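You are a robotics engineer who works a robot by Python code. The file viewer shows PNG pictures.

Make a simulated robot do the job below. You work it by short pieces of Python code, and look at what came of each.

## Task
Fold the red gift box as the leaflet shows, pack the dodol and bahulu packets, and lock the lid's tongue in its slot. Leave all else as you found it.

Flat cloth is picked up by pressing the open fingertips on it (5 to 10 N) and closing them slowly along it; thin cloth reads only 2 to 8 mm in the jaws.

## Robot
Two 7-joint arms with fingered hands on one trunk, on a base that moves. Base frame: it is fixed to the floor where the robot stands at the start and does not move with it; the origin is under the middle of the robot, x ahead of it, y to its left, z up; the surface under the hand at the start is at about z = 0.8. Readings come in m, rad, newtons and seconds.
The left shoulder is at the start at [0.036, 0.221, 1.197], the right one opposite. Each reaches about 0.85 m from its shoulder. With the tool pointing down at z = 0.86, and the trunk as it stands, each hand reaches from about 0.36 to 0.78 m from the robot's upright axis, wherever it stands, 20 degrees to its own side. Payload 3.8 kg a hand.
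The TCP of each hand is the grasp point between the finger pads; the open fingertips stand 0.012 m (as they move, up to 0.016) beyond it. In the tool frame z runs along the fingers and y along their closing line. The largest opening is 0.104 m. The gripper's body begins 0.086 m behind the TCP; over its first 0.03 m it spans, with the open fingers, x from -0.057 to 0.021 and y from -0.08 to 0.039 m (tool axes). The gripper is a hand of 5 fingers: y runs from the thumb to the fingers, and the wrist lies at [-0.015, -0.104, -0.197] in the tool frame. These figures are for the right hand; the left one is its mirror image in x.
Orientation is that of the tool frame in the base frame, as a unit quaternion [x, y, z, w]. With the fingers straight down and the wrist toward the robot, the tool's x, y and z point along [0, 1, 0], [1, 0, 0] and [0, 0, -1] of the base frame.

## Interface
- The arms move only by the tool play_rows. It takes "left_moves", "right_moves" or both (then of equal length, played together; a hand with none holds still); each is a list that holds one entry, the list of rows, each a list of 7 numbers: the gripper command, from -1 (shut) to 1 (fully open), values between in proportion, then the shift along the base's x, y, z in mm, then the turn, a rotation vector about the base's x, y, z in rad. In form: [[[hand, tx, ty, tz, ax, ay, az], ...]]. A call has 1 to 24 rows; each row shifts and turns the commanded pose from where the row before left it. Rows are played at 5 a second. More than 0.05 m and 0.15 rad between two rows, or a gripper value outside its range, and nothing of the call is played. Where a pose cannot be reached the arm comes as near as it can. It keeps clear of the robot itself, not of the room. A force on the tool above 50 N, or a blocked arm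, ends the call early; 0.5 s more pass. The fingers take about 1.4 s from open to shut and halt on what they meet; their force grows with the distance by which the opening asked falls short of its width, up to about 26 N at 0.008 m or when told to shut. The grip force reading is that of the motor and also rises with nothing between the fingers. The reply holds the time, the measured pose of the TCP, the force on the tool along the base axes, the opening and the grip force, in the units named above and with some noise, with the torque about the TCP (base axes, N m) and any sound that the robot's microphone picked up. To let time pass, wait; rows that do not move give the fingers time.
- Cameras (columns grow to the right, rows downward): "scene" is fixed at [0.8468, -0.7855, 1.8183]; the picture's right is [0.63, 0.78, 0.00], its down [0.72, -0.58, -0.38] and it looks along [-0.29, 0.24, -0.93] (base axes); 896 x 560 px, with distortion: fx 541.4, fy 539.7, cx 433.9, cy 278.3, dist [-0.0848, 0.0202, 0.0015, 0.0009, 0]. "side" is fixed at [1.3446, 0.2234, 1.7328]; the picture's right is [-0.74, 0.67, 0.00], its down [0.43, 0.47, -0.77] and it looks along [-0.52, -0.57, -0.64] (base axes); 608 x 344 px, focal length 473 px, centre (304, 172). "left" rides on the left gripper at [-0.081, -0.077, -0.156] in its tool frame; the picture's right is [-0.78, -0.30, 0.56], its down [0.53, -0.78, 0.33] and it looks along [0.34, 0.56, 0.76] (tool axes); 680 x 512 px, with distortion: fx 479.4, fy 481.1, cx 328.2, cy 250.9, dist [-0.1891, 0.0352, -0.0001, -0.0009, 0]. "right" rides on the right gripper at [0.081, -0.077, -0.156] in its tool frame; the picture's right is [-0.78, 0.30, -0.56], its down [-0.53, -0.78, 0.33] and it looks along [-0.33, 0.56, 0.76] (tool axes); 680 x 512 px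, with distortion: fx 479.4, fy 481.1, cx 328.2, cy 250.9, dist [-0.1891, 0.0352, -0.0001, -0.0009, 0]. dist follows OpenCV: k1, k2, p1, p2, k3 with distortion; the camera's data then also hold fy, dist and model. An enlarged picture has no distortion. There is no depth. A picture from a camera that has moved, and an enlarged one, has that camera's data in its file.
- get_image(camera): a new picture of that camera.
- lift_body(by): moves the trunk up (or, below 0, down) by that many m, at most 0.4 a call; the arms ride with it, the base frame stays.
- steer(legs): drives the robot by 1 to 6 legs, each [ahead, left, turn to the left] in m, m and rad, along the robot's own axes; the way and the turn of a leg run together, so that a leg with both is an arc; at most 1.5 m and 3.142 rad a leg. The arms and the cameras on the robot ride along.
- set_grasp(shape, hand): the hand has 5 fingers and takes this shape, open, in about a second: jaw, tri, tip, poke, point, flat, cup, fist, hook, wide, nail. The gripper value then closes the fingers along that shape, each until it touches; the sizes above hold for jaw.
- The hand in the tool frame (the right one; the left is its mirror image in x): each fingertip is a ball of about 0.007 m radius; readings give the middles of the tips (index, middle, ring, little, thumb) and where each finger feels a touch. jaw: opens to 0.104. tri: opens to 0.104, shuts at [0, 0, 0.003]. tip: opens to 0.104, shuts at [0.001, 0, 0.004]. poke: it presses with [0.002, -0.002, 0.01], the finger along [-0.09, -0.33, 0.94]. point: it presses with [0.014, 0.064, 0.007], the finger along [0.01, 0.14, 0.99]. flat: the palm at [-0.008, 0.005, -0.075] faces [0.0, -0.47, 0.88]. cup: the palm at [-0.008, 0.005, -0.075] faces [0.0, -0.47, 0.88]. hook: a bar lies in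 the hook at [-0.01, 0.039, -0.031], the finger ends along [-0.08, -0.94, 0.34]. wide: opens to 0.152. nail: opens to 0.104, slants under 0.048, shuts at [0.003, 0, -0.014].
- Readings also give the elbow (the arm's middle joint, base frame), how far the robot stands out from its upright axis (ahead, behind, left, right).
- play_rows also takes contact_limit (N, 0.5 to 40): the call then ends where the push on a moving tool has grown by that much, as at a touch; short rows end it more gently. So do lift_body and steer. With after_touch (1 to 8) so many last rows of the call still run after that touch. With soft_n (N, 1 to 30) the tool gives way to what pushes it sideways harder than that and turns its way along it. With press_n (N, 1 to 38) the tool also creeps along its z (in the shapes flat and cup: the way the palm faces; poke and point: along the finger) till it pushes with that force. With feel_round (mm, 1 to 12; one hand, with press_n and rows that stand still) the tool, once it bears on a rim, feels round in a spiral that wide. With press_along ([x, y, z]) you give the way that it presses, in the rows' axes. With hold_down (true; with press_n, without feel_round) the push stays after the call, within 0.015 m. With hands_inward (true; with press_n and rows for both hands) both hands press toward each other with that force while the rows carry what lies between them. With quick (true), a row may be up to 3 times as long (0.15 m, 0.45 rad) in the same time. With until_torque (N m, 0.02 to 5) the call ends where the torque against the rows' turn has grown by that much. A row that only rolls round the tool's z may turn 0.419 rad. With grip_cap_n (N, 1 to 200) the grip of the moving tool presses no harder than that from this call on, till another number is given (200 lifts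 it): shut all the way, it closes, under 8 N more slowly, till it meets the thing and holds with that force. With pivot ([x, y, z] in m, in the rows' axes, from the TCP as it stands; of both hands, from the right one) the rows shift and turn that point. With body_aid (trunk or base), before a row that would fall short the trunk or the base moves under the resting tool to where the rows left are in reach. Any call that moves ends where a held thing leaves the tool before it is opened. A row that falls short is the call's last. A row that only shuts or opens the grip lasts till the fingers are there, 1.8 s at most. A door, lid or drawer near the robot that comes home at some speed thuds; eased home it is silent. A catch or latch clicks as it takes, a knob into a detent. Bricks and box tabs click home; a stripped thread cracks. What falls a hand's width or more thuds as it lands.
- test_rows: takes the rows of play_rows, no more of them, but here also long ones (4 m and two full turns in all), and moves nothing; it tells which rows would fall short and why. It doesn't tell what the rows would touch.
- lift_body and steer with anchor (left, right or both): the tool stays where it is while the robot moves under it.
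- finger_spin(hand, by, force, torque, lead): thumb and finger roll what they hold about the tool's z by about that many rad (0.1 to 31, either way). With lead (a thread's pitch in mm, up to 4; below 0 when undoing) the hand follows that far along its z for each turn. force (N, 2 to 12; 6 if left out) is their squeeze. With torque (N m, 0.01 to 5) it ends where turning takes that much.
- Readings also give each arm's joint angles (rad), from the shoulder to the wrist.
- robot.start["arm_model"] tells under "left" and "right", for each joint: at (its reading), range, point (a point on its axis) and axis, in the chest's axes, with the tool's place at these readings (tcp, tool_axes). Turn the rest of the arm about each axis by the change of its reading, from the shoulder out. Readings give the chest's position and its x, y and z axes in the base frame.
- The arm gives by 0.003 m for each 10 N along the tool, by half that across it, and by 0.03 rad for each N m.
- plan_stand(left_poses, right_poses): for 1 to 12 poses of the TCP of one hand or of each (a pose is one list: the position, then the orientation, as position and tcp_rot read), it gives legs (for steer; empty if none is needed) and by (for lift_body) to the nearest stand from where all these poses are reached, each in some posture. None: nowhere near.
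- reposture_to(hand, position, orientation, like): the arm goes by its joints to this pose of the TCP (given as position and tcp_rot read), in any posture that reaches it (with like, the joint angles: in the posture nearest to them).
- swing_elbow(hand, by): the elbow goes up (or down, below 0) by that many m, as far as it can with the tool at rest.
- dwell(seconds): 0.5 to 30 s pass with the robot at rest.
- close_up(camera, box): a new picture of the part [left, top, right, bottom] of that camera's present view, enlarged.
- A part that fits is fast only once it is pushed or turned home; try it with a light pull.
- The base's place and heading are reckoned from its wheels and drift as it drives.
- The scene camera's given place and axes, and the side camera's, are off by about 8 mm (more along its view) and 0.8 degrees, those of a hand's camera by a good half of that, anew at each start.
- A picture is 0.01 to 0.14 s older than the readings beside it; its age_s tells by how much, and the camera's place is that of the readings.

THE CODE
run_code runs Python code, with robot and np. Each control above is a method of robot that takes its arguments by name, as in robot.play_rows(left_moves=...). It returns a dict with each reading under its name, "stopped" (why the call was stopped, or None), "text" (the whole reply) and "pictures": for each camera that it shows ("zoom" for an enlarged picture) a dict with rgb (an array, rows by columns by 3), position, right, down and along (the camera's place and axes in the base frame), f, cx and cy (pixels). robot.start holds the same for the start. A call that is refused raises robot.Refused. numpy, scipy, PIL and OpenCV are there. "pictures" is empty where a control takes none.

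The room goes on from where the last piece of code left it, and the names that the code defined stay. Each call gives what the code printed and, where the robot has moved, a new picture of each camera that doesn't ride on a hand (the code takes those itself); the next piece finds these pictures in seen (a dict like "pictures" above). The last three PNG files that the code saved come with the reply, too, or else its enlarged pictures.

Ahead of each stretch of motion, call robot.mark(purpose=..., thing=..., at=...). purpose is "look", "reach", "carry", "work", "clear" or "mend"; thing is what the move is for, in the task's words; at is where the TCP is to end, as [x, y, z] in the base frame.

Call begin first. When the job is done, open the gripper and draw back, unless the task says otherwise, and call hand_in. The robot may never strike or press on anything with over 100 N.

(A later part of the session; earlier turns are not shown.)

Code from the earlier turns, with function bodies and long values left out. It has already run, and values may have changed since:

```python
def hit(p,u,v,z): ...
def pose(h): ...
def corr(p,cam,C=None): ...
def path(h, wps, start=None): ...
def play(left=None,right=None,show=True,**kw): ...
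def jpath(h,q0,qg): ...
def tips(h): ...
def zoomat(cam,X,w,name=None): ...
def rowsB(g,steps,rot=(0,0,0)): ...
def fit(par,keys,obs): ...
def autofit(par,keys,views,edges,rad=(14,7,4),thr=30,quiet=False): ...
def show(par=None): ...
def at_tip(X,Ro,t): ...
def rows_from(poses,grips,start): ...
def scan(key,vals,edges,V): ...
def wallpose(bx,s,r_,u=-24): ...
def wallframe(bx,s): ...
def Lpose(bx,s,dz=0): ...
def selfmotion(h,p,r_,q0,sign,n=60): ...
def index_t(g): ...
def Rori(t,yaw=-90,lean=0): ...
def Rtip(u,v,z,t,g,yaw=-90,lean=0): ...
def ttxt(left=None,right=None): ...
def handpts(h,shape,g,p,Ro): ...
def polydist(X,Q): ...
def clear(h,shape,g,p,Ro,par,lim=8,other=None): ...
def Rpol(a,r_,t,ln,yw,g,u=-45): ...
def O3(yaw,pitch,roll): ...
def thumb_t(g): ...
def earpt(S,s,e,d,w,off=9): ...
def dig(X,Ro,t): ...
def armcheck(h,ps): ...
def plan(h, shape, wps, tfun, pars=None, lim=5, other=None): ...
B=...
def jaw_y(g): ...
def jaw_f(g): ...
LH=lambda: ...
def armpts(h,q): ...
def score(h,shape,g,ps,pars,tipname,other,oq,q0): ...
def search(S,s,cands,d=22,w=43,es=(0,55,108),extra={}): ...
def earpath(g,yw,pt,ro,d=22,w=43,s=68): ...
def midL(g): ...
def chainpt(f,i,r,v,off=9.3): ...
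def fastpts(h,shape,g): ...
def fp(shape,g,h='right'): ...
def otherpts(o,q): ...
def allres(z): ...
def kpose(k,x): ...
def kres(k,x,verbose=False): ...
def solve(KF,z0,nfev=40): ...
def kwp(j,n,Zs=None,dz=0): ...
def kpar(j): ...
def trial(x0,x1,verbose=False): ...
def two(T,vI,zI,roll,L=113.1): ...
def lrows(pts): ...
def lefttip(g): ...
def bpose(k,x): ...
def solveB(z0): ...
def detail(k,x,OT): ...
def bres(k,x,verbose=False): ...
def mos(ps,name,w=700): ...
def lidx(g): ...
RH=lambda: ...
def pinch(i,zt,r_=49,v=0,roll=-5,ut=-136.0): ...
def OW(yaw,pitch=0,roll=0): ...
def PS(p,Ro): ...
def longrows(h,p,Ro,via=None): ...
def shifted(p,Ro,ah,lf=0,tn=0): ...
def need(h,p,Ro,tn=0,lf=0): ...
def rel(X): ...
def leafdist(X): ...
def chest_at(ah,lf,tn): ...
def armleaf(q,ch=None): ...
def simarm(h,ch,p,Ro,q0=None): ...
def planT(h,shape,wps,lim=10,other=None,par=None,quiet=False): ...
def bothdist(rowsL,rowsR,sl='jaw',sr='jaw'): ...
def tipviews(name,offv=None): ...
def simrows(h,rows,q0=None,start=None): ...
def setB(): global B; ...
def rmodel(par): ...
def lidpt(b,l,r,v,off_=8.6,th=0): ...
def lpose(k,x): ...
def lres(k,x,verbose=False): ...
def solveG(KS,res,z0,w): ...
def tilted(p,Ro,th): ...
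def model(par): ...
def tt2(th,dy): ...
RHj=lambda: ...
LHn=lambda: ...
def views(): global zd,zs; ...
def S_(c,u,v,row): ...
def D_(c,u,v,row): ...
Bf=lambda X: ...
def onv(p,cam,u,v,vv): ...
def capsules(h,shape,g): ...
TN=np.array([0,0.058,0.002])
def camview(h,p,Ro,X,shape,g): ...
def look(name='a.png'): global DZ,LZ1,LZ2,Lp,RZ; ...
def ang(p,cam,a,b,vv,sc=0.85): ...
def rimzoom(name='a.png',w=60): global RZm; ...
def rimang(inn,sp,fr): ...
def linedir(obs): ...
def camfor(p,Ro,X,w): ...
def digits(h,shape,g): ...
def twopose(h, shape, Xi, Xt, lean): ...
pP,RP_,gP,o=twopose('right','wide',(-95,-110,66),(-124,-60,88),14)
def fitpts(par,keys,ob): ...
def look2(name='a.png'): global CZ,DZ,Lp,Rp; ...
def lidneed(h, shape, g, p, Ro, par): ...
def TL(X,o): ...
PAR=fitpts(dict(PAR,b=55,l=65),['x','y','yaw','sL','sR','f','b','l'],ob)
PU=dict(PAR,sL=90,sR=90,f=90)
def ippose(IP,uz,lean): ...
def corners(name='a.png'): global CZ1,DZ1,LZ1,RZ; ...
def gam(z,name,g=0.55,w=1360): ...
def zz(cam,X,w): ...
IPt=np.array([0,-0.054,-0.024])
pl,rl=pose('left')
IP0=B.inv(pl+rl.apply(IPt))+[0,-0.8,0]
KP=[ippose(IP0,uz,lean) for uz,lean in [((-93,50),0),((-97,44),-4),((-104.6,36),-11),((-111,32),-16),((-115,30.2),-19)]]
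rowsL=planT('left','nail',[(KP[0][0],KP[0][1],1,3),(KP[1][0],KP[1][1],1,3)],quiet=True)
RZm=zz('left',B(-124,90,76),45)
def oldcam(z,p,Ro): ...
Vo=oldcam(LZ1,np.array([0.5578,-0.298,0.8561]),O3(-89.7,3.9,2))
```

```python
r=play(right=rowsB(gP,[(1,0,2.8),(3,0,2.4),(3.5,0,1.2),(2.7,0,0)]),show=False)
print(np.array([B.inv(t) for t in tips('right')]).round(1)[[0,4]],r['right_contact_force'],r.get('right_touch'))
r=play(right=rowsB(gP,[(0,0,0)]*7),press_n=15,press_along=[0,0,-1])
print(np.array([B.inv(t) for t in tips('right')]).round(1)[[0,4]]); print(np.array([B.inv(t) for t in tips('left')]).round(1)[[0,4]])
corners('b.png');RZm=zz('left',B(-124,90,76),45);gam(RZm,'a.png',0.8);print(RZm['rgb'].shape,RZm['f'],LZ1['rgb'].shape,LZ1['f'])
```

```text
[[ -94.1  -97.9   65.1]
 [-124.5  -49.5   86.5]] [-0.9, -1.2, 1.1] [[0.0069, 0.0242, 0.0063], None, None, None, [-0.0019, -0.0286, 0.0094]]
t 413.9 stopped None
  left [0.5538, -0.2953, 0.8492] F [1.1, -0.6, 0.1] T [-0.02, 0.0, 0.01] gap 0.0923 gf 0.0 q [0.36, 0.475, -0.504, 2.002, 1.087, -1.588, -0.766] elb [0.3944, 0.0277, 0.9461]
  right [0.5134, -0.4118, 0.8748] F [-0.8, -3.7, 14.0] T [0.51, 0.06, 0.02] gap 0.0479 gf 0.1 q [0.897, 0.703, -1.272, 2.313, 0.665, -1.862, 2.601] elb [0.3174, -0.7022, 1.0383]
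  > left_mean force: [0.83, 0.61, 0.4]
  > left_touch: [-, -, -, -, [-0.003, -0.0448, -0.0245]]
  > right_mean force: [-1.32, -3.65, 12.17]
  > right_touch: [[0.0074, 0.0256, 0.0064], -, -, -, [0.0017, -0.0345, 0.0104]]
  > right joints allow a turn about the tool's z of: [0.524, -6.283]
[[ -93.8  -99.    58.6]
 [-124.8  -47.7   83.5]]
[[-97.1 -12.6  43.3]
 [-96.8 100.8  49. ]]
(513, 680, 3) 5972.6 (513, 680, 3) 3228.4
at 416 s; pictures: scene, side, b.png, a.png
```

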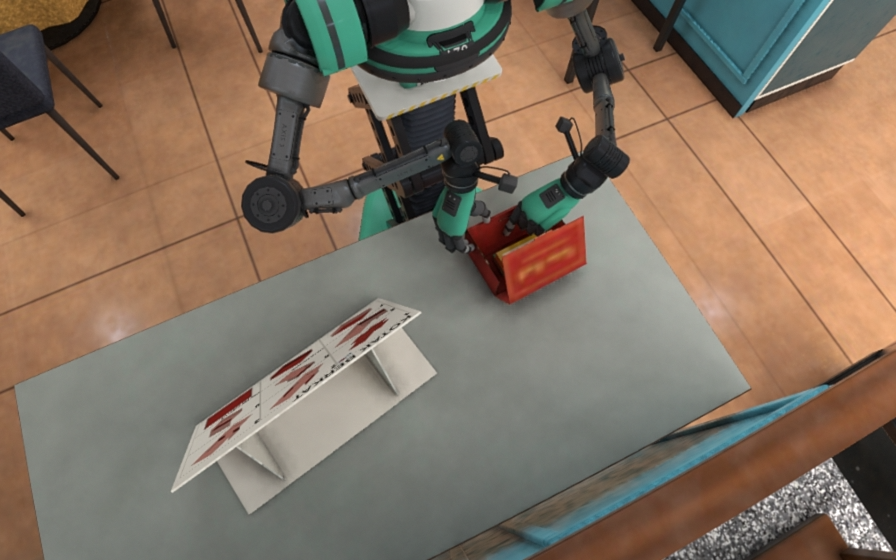

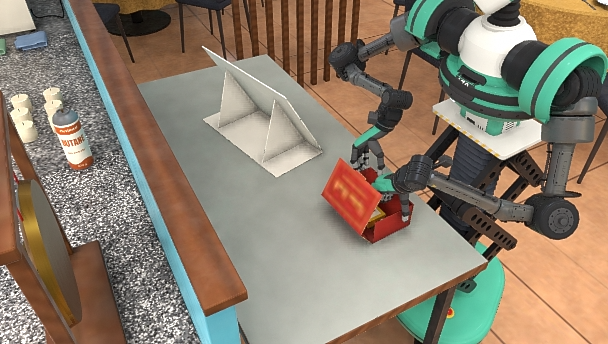

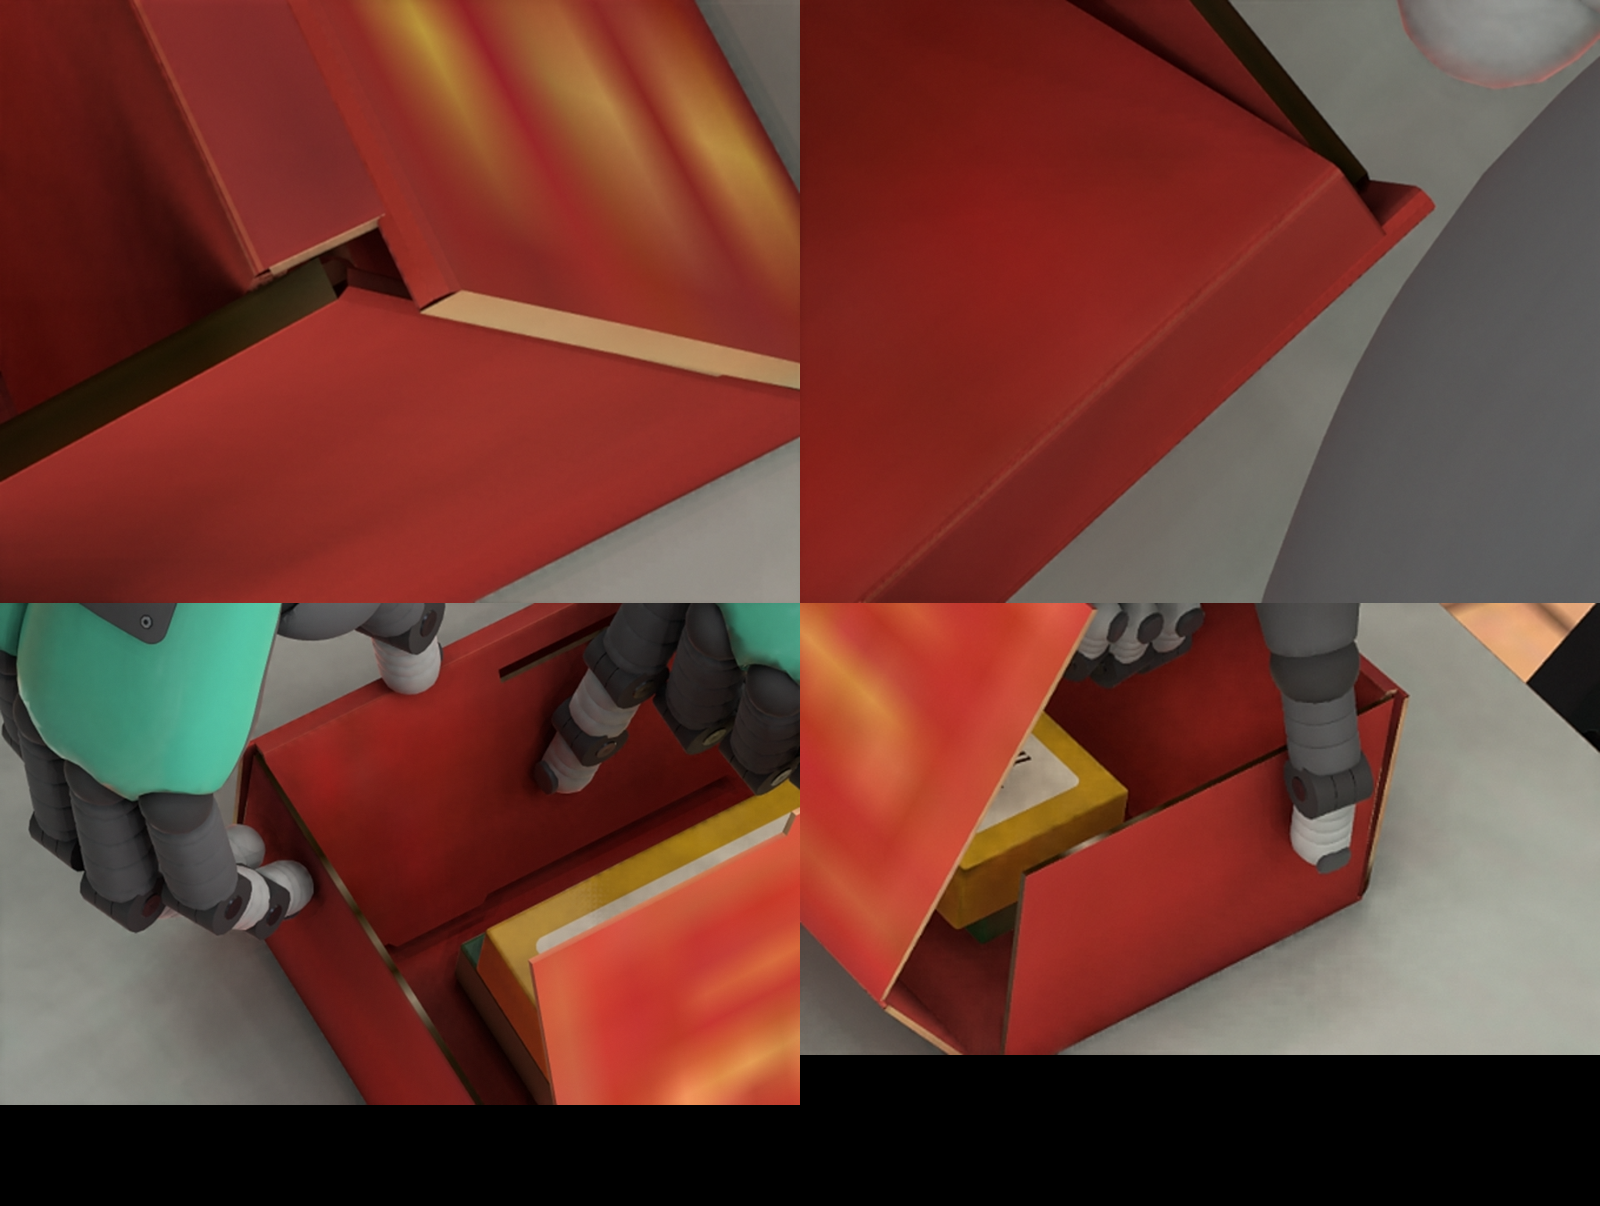

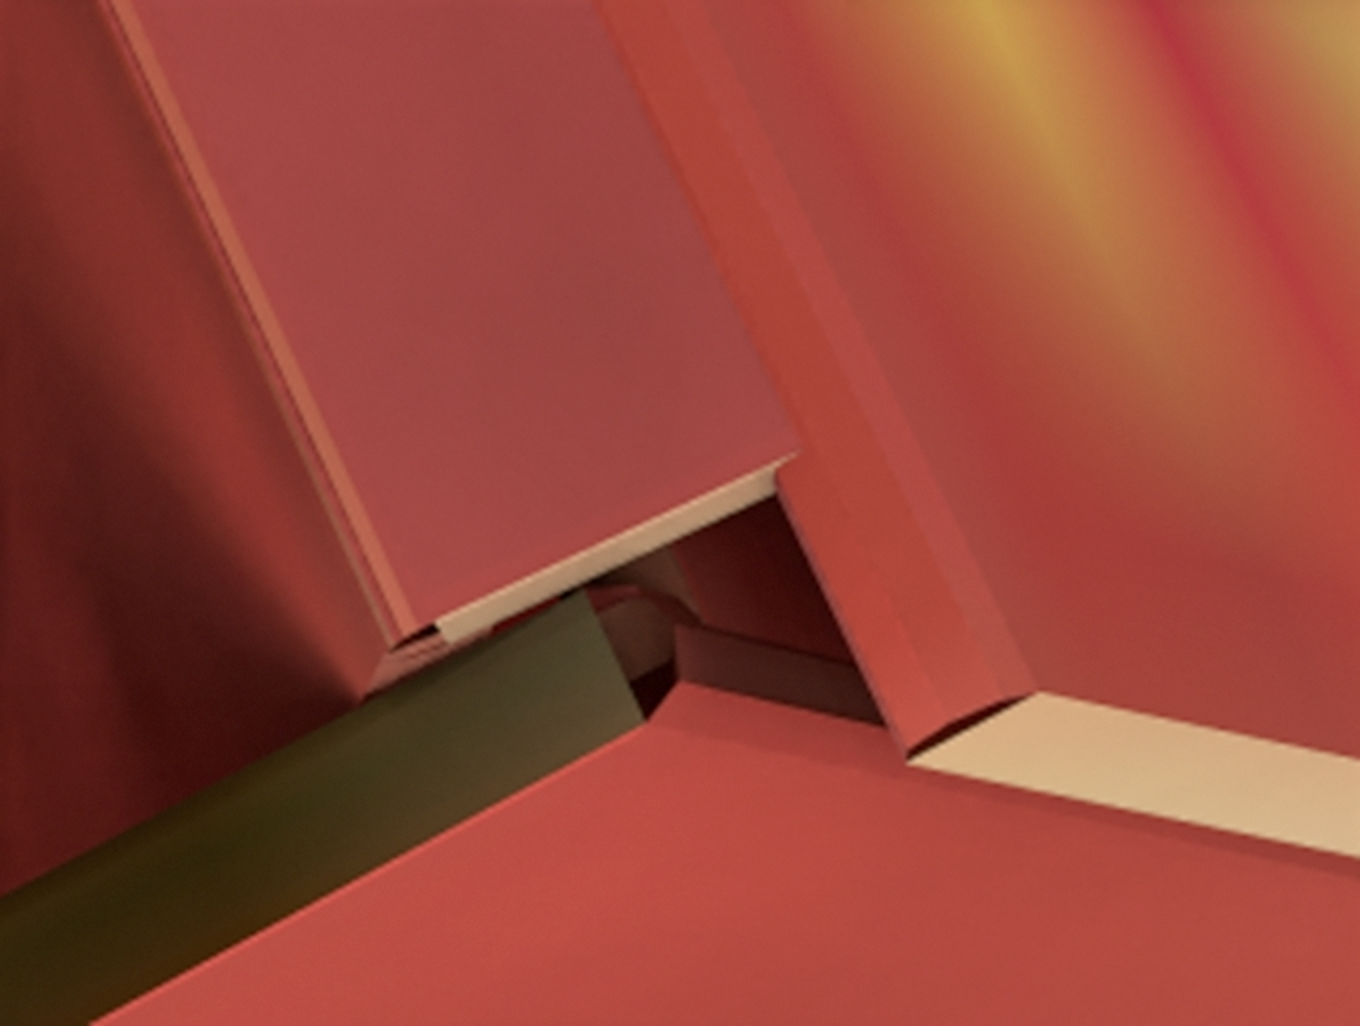

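```python
print('spine',ang(RZm,'left',(798,452),(437,625),88,0.5),'side top',ang(RZm,'left',(646,720),(90,1025),90,0.5))
rowsL=planT('left','nail',[(KP[2][0],KP[2][1],1,4),(KP[3][0],KP[3][1],1,4)],quiet=True)
r=play(left=rowsL,right=rowsB(gP,[(0,0,1.0),(0,0,1.0)]),contact_limit=9)
print(np.array([B.inv(t) for t in tips('right')]).round(1)[[0,4]]); print(np.array([B.inv(t) for t in tips('left')]).round(1)[[0,4]])
def corners(name='a.png'):
    global LZ1,RZ,CZ1,DZ1
    LZ1=zz('left',B(-124,90,76),60);RZ=zz('right',B(-112,-55,5),150);CZ1=zoomat('scene',B(-112,-35,20),80);DZ1=zoomat('side',B(-70,40,55),130)
    for z in (RZ,CZ1): z['rgb']=(255*(np.array(z['rgb'])/255.)**0.6).astype('uint8')
    mos([LZ1,RZ,CZ1,DZ1],name,w=800)
corners()
```

```text
spine (array([-123. ,   88. ,   66.8]), array([-118.2,   88. ,   67.5]), 8.3) side top (array([-120. ,   90. ,   67.1]), array([-111.5,   90. ,   65.9]), -8.0)
left (8, np.float64(1.7), np.float64(0.038)) every row is in reach
t 420.5 stopped None
  left [0.5466, -0.2883, 0.8469] F [3.0, 3.0, 4.1] T [-0.02, -0.03, 0.14] gap 0.0976 gf 0.0 q [0.517, 0.421, -0.604, 1.829, 1.164, -1.777, -0.688] elb [0.4285, 0.0027, 0.9573]
  right [0.5144, -0.4108, 0.8755] F [0.2, -0.5, 10.9] T [0.34, 0.07, -0.06] gap 0.0454 gf 0.1 q [0.902, 0.695, -1.269, 2.314, 0.67, -1.878, 2.604] elb [0.3192, -0.7029, 1.0376]
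  > left_touch: [[-0.0042, 0.063, 0.0041], -, -, -, [-0.0007, -0.0438, -0.0247]]
  > right_touch: [[0.0071, 0.0256, 0.0061], -, -, -, [-0.0004, -0.0326, 0.01]]
  > left joints allow a turn about the tool's z of: [2.618, -1.745]
  > right joints allow a turn about the tool's z of: [0.524, -6.283]
[[ -93.1  -98.    59.4]
 [-124.8  -48.5   83. ]]
[[-111.2   -7.8   34.1]
 [ -98.7  110.4   54.7]]
at 421 s; pictures: scene, side, a.png
```

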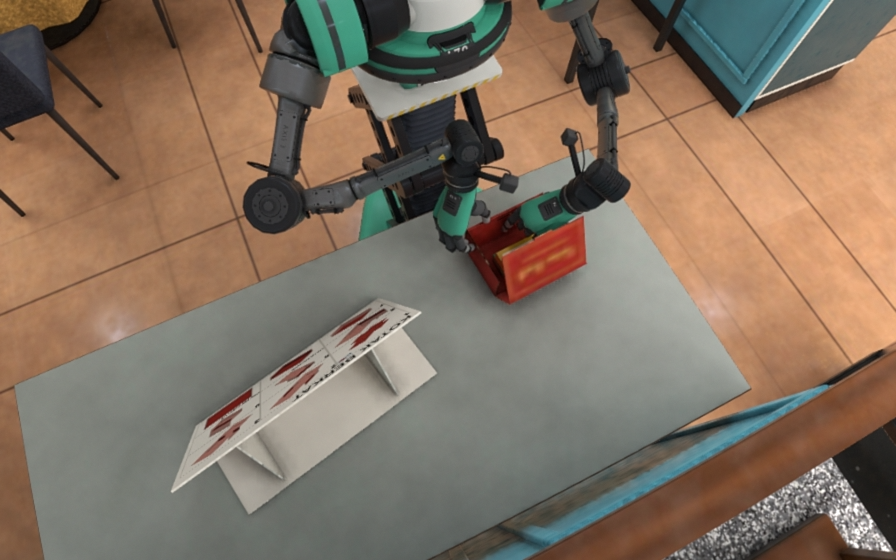

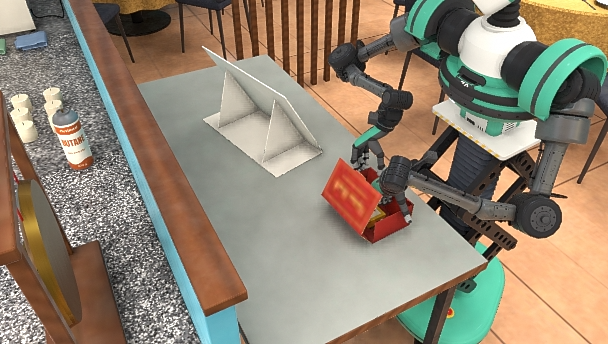

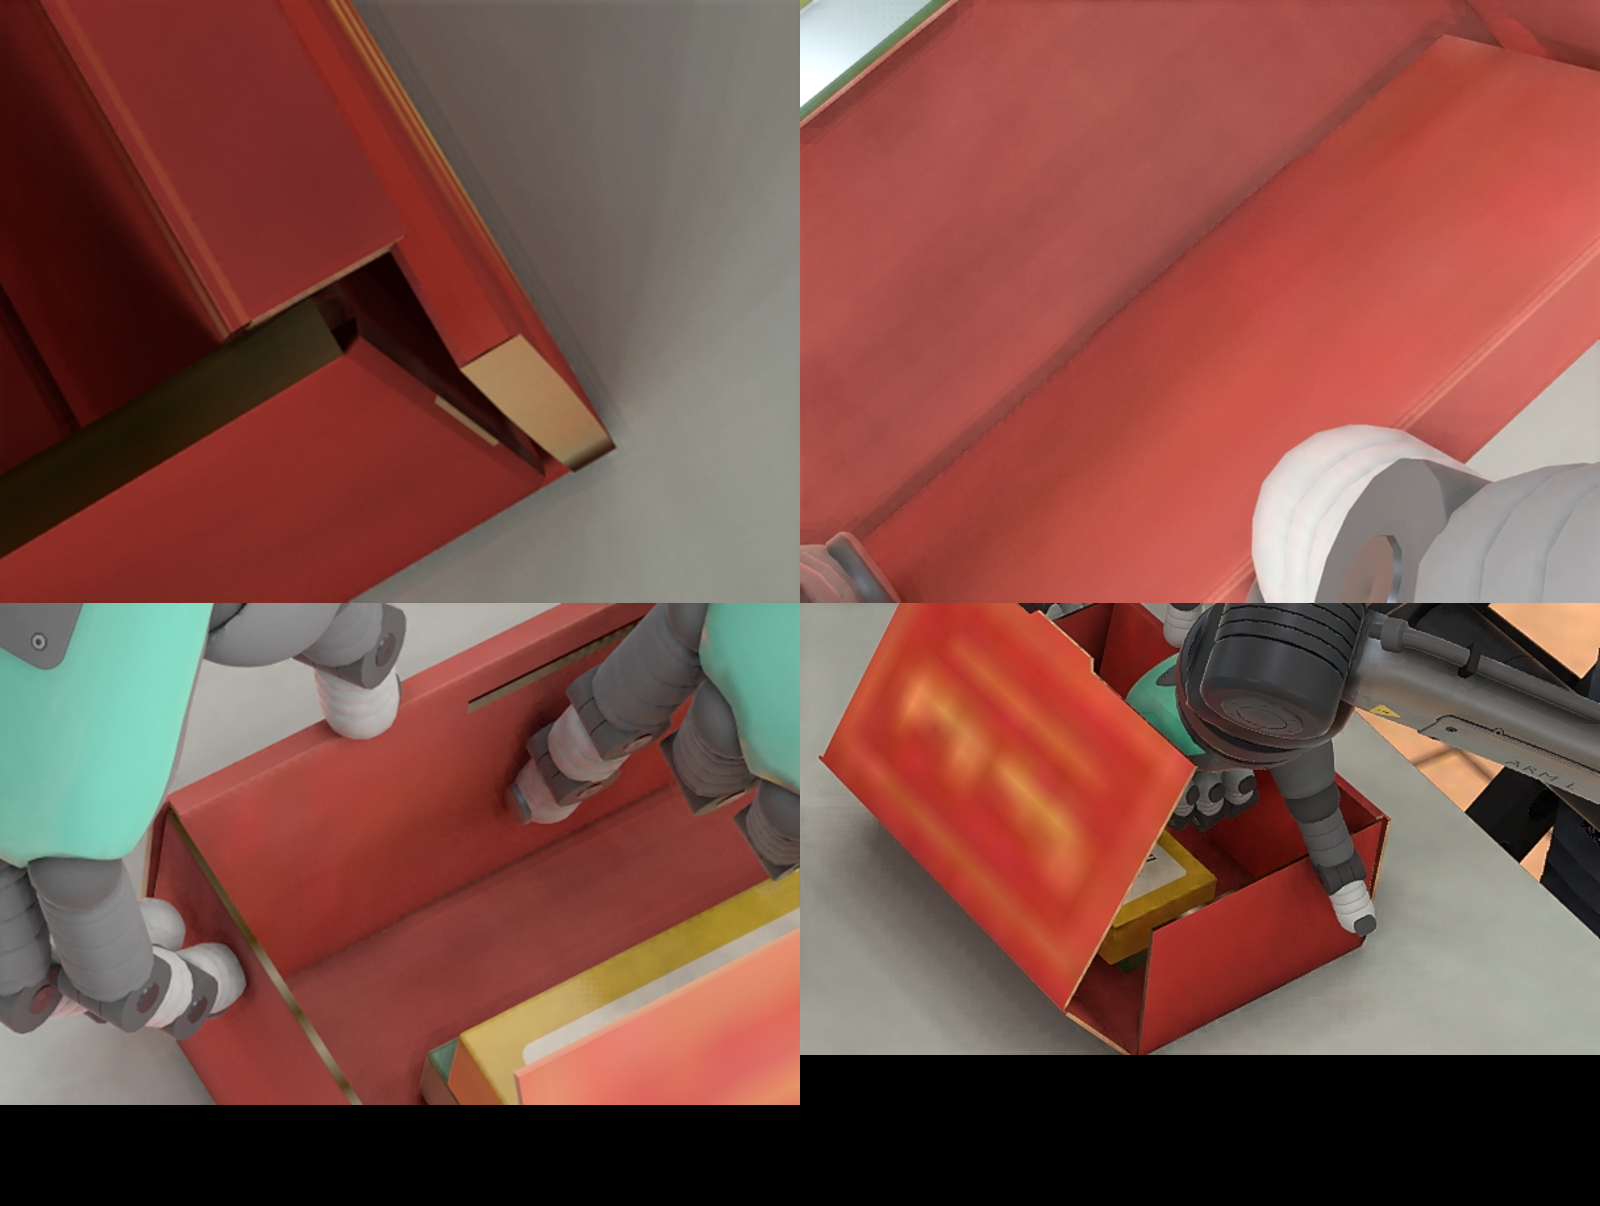

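```python
K5=ippose(IP0,(-116,30.5),-19.5)
rowsL=planT('left','nail',[(K5[0],K5[1],1,6)],quiet=True)
r=play(left=rowsL,right=rowsB(gP,[(0,0,1.0),(0,0,0.5)]),contact_limit=9)
print(np.array([B.inv(t) for t in tips('right')]).round(1)[[0,4]]); print(np.array([B.inv(t) for t in tips('left')]).round(1)[[0,4]])
corners()
```

```text
left (6, np.float64(0.7), np.float64(0.011)) every row is in reach
t 422.2 stopped None
  left [0.546, -0.288, 0.8468] F [7.2, 4.6, 6.6] T [-0.42, -0.1, 0.62] gap 0.1021 gf 0.0 q [0.569, 0.438, -0.663, 1.787, 1.216, -1.772, -0.658] elb [0.4414, 0.0041, 0.9685]
  right [0.5143, -0.411, 0.8758] F [-1.9, -1.8, 9.6] T [0.29, 0.05, -0.02] gap 0.0457 gf 0.2 q [0.902, 0.693, -1.271, 2.313, 0.668, -1.881, 2.604] elb [0.3192, -0.7029, 1.0376]
  > left_touch: [[-0.0021, 0.0631, 0.0064], -, -, -, [-0.0007, -0.044, -0.0242]]
  > right_touch: [[0.0068, 0.0262, 0.006], -, -, -, [-0.0001, -0.0322, 0.0104]]
  > left joints allow a turn about the tool's z of: [2.443, -1.745]
  > right joints allow a turn about the tool's z of: [0.524, -6.283]
[[ -93.2  -97.7   60.5]
 [-124.8  -48.7   83.1]]
[[-110.8   -5.2   33.1]
 [ -98.9  109.7   54.4]]
at 423 s; pictures: scene, side, a.png
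```

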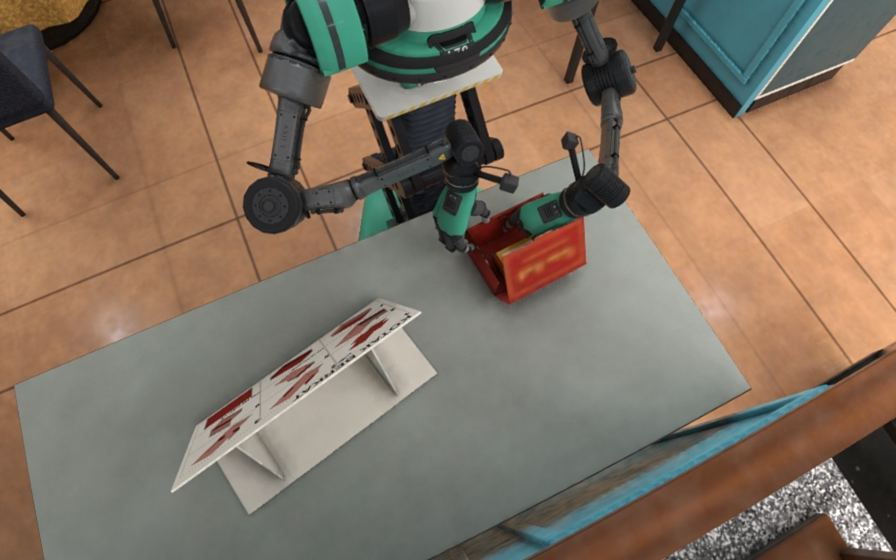

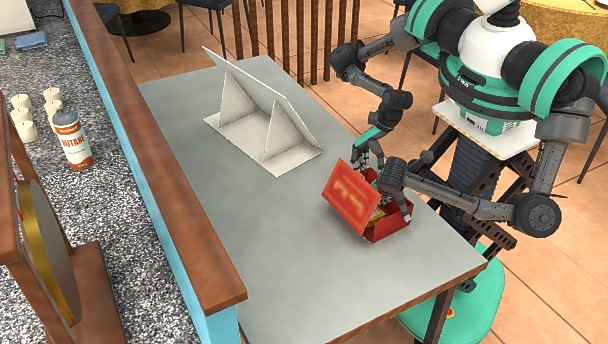

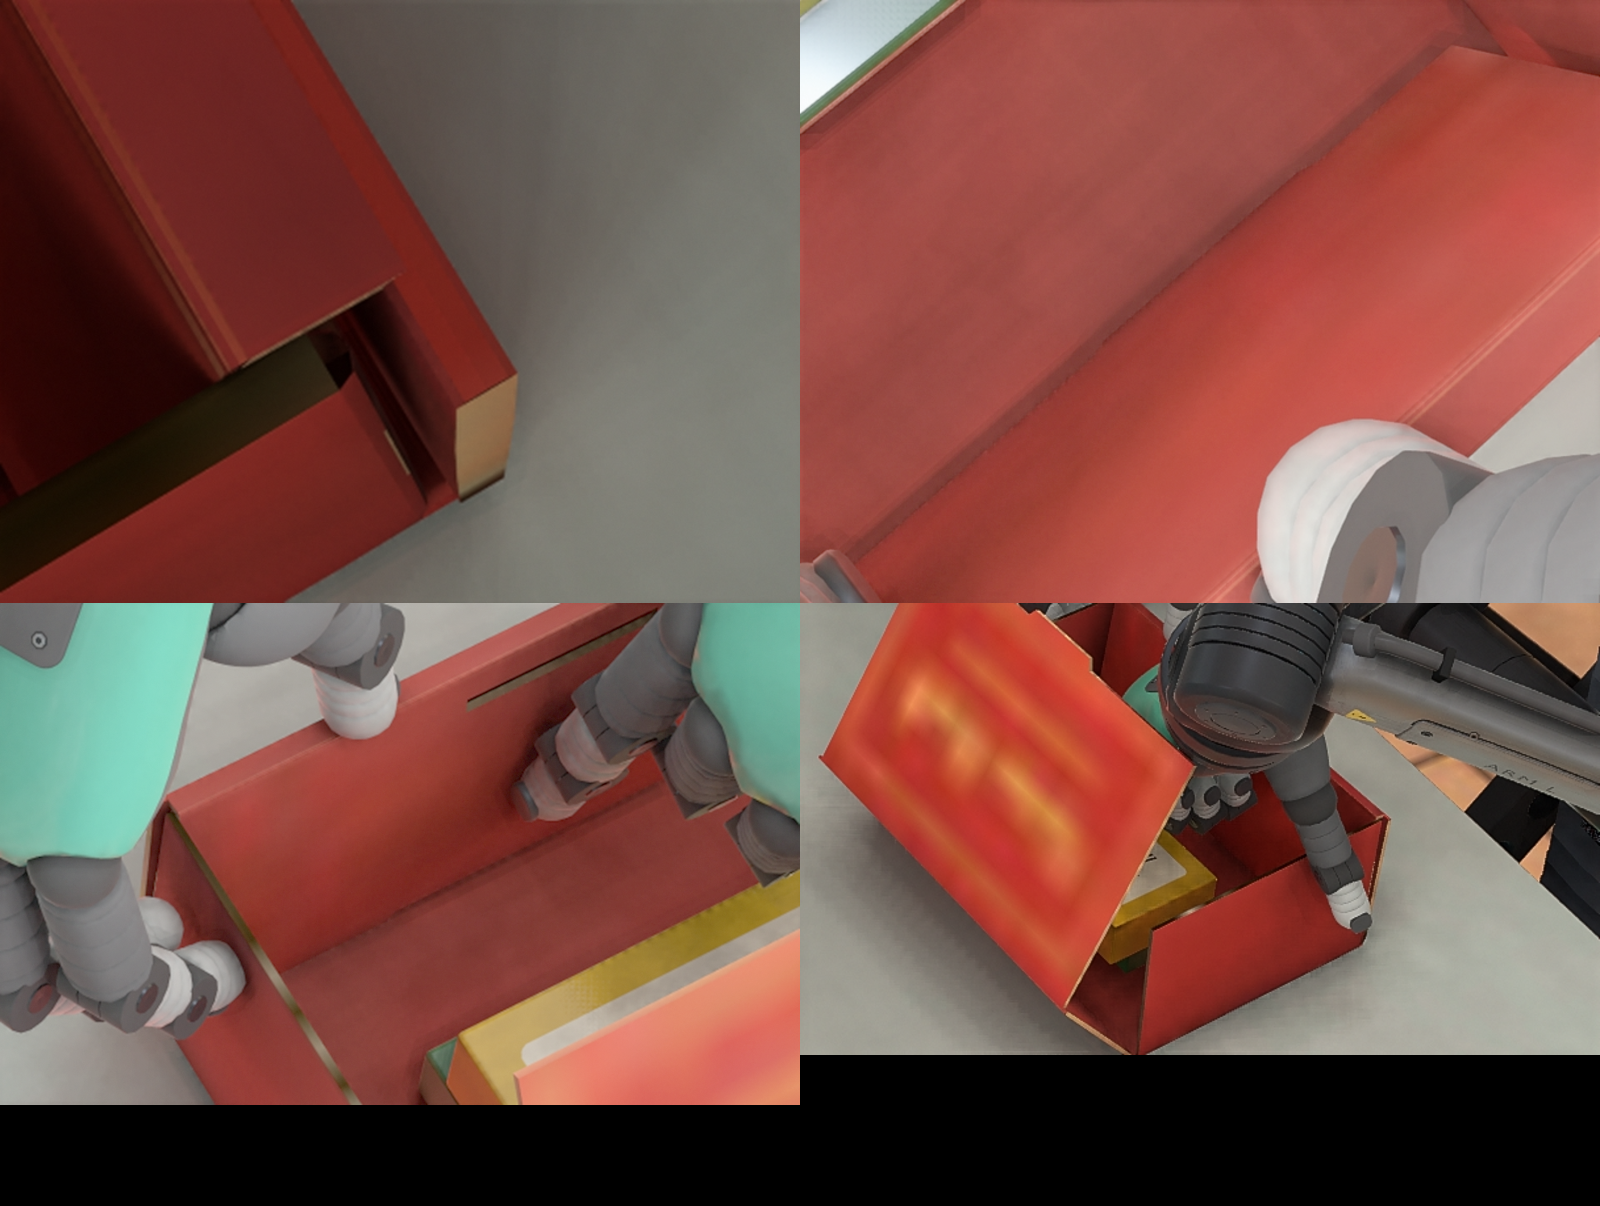

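```python
q=corr(CZ1,'scene')
for u,v in [(283,972),(400,912),(480,874),(630,800)]: print('scene',Bf(hit(q,u*896/800,(v-603)*896/800,0.8035)))
for u,v,z in [(167,803,0.803+0.077),(600,612,0.803+0.077)]: print('rim inner',Bf(hit(q,u*896/800,(v-603)*896/800,z)))
q=corr(RZ,'right')
for u,v in [(1447,46),(1300,172),(1105,340),(880,545)]: print('right',B.inv(hit(q,(u-800)*0.85,v*0.85,0.802)).round(1))
for u,v in [(1597,238),(1400,420)]: print('right rim inner',B.inv(hit(q,(u-800)*0.85,v*0.85,0.8015+0.0765)).round(1))
for u,v in [(1598,337),(1483,447)]: print('right rim outer',B.inv(hit(q,(u-800)*0.85,v*0.85,0.8015+0.076)).round(1))
print(B.inv(np.array(RZ['position'])))
RA=zz('right',B(-114,-52,2),90);gam(RA,'a.png',0.6);CA=zoomat('scene',B(-116,-52,3),45);gam(CA,'b.png',0.5)
```

```text
scene [-111.3  -65.5    0.5]
scene [-112.   -36.7    0.5]
scene [-111.9  -17.1    0.5]
scene [-112.2   20.1    0.5]
rim inner [-124.5  -91.1   77. ]
rim inner [-121.7    6.7   77. ]
right [-108.5  -90.9    0.5]
right [-108.8  -70.2    0.5]
right [-109.3  -43.9    0.5]
right [-110.6  -14.4    0.5]
right rim inner [-118.5  -79.4   76.5]
right rim inner [-119.   -59.2   76.5]
right rim outer [-124.4  -74.8   76. ]
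right rim outer [-124.9  -62.8   76. ]
[-78.95900775 -51.95572132 262.7       ]
at 423 s; pictures: a.png, b.png
```

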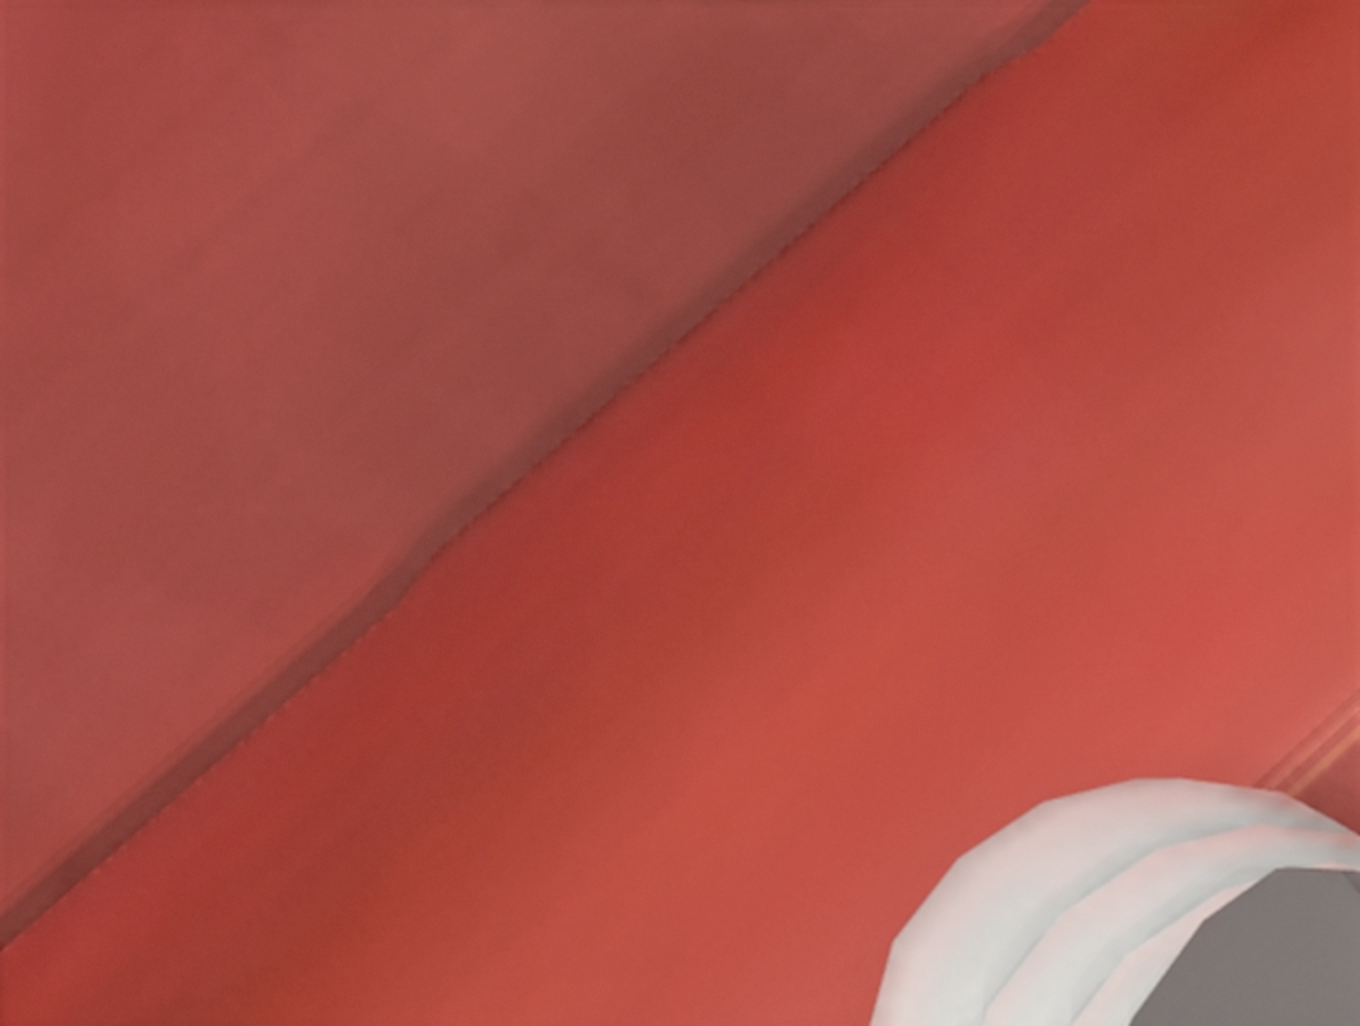

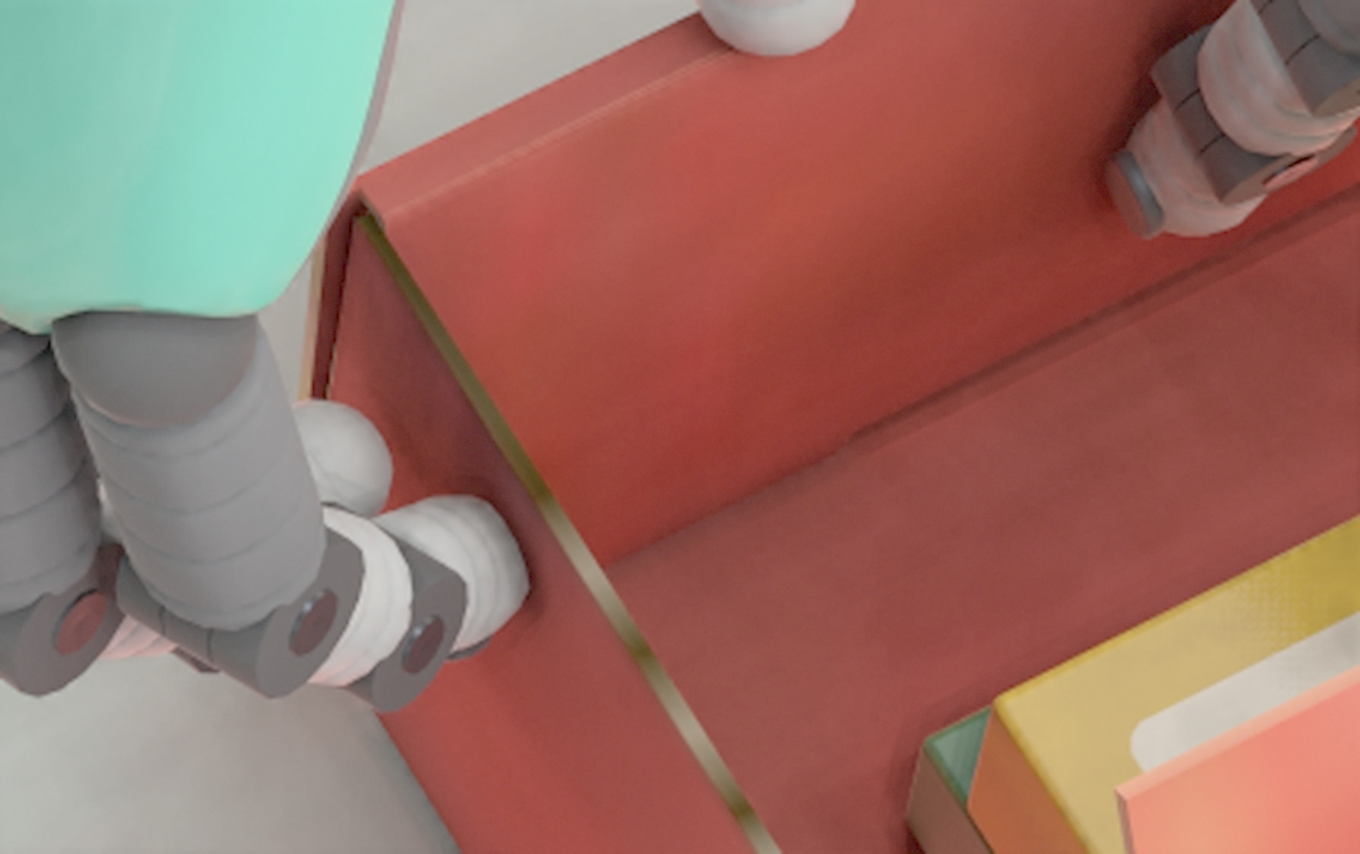

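```python
def relrows(P0,seq,g=1):
    # rows from commanded pose P0 through poses seq [(p,R,n)]
    return path('left',[(p,Ro,g,n) for p,Ro,n in seq],start=(P0[0],P0[1]))
K6=ippose(IP0,(-112.5,34.5),-19.5);K7=ippose(IP0,(-119.5,38),-20)
rowsL=relrows(K5,[(K6[0],K6[1],3)])
rowsR=rowsB(gP,[(0,0,2),(-1,0,1.8),(-3.5,0,0),(-3.2,0,-1.5),(-1.6,0,-2.2)])
r=play(left=rowsL,right=rowsR)
print(np.array([B.inv(t) for t in tips('right')]).round(1)[[0,4]]); print(np.array([B.inv(t) for t in tips('left')]).round(1)[[0,4]])
r=play(left=relrows(K6,[(K7[0],K7[1],7)]),contact_limit=12)
print(np.array([B.inv(t) for t in tips('right')]).round(1)[[0,4]]); print(np.array([B.inv(t) for t in tips('left')]).round(1)[[0,4]])
corners()
```

```text
t 424.6 stopped None
  left [0.5456, -0.2893, 0.846] F [2.5, 5.2, 6.1] T [0.1, -0.17, 0.21] gap 0.1028 gf 0.1 q [0.555, 0.442, -0.644, 1.785, 1.232, -1.758, -0.658] elb [0.438, 0.0064, 0.9644]
  right [0.505, -0.4107, 0.8752] F [1.1, -3.7, 8.8] T [0.17, 0.04, -0.06] gap 0.0459 gf 0.1 q [0.89, 0.702, -1.279, 2.342, 0.654, -1.895, 2.621] elb [0.3154, -0.7034, 1.036]
  > left_touch: [[-0.0095, 0.0623, 0.0058], -, -, -, [0.0, -0.0434, -0.0248]]
  > right_touch: [[0.0085, 0.0257, 0.0055], -, -, -, [0.0014, -0.0305, 0.0102]]
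  > left joints allow a turn about the tool's z of: [2.443, -1.745]
  > right joints allow a turn about the tool's z of: [0.349, -6.283]
[[-102.4  -99.3   59.9]
 [-131.1  -51.2   83.9]]
[[-116.    -6.6   34.7]
 [ -98.6  108.8   51.7]]
t 426.5 stopped None
  left [0.5436, -0.2894, 0.8463] F [3.3, 2.1, 1.7] T [0.01, -0.1, 0.19] gap 0.0912 gf 0.0 q [0.559, 0.436, -0.644, 1.77, 1.269, -1.773, -0.71] elb [0.4396, 0.0073, 0.9655]
  right [0.5047, -0.4102, 0.8759] F [0.2, -3.9, 8.4] T [0.14, 0.05, -0.09] gap 0.0455 gf 0.0 q [0.888, 0.702, -1.278, 2.342, 0.654, -1.897, 2.623] elb [0.3154, -0.7034, 1.036]
  > left_touch: [[-0.0035, 0.0635, 0.0053], -, -, -, [-0.0011, -0.0435, -0.0262]]
  > right_touch: [[0.0082, 0.0262, 0.0063], -, -, -, [0.001, -0.0311, 0.0103]]
  > left joints allow a turn about the tool's z of: [2.443, -1.745]
[[-102.9  -99.    60.7]
 [-133.5  -49.7   83.6]]
[[-116.    -9.1   35.7]
 [ -97.8  106.2   50.3]]
at 427 s; pictures: scene, side, a.png
```

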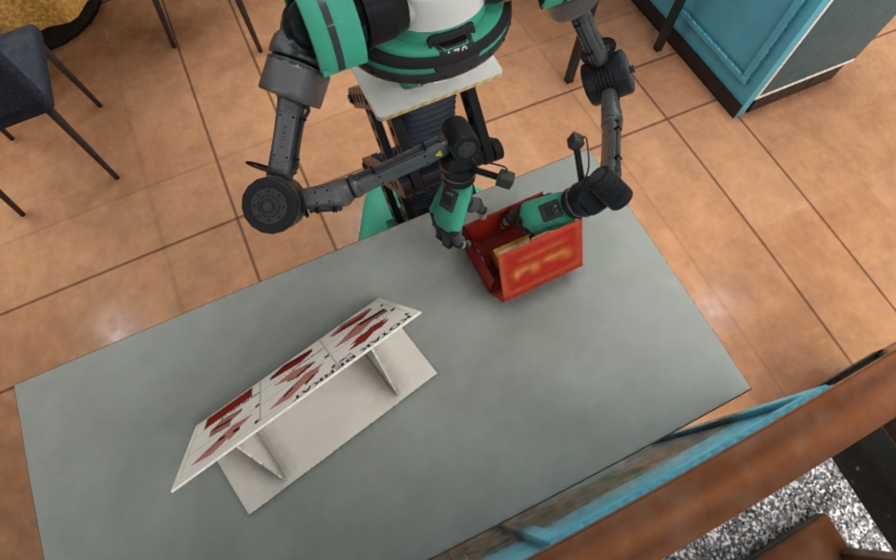

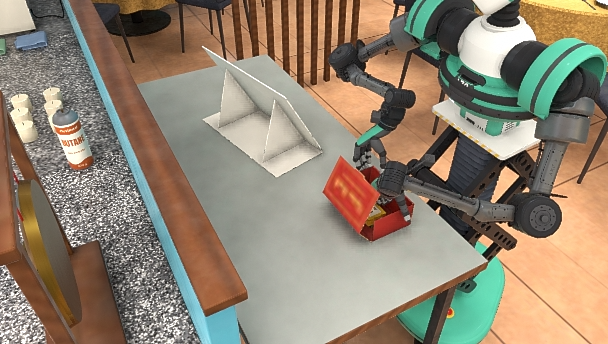

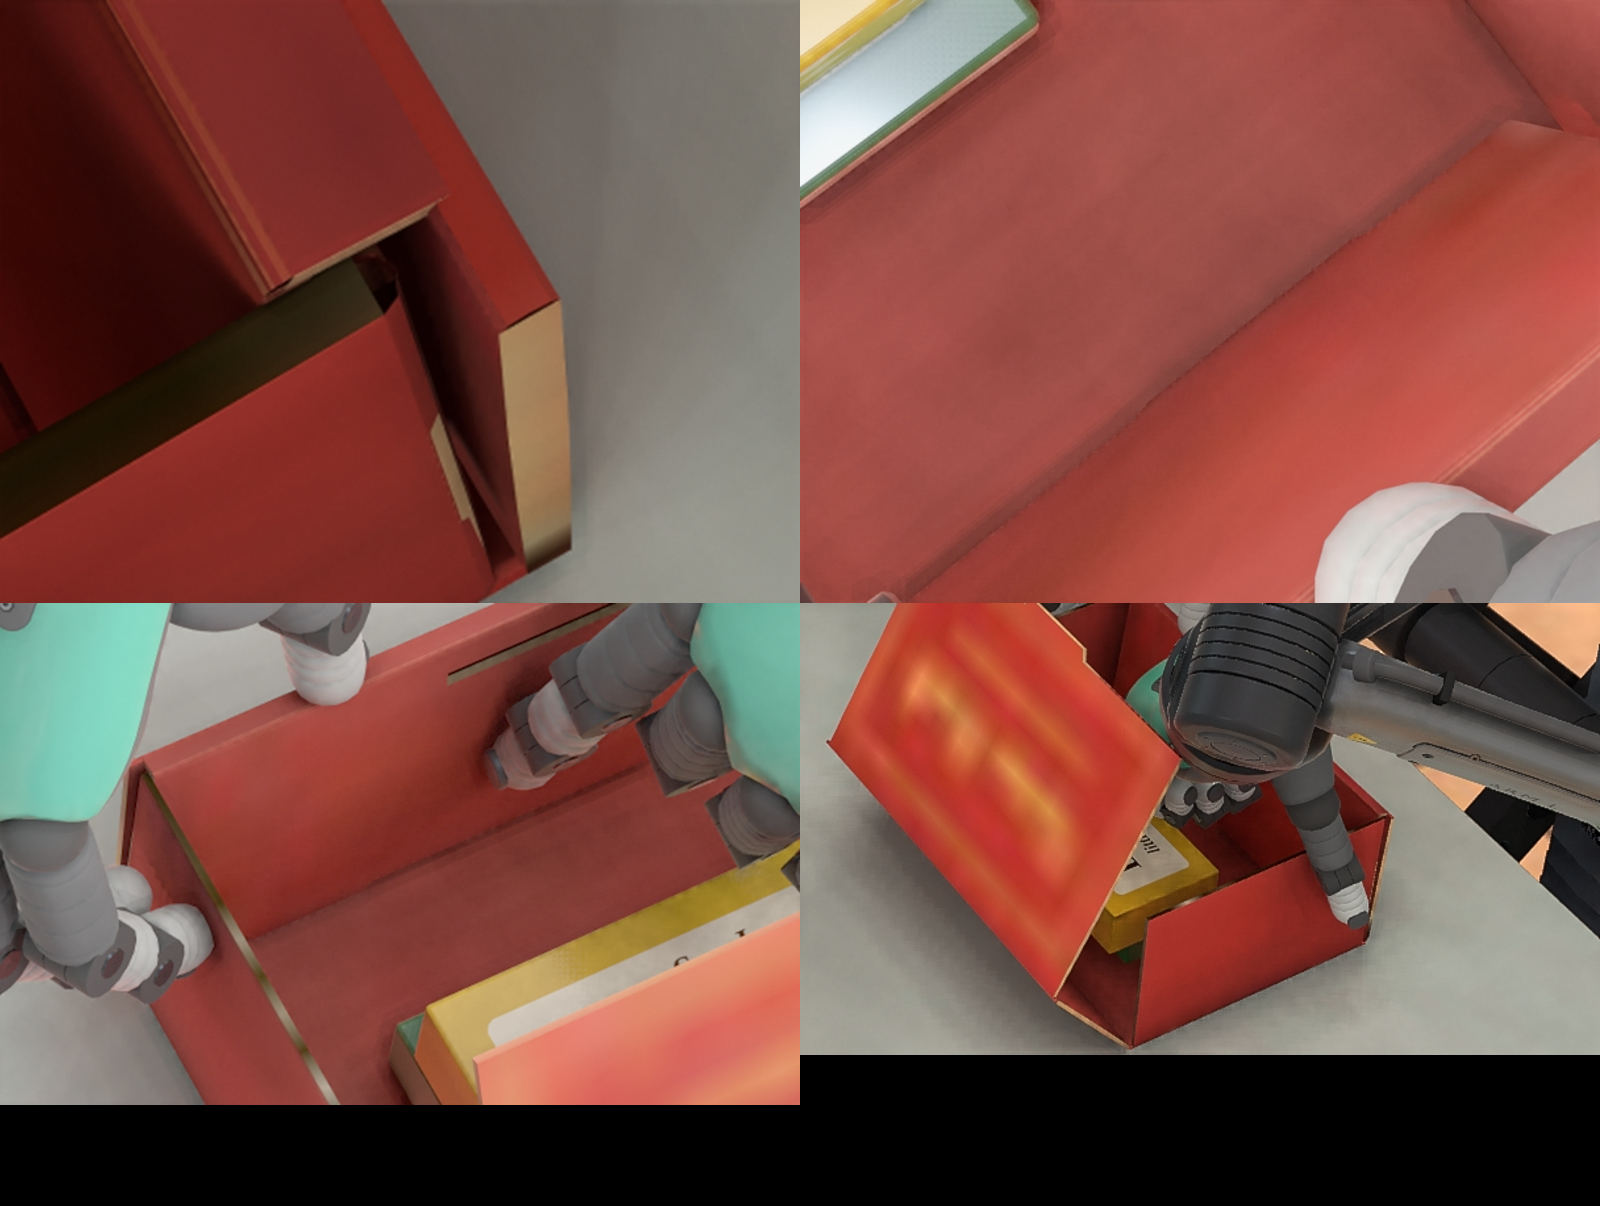

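```python
vs_=views();show()
```

```text
at 430 s; pictures: a.png, b.png
```

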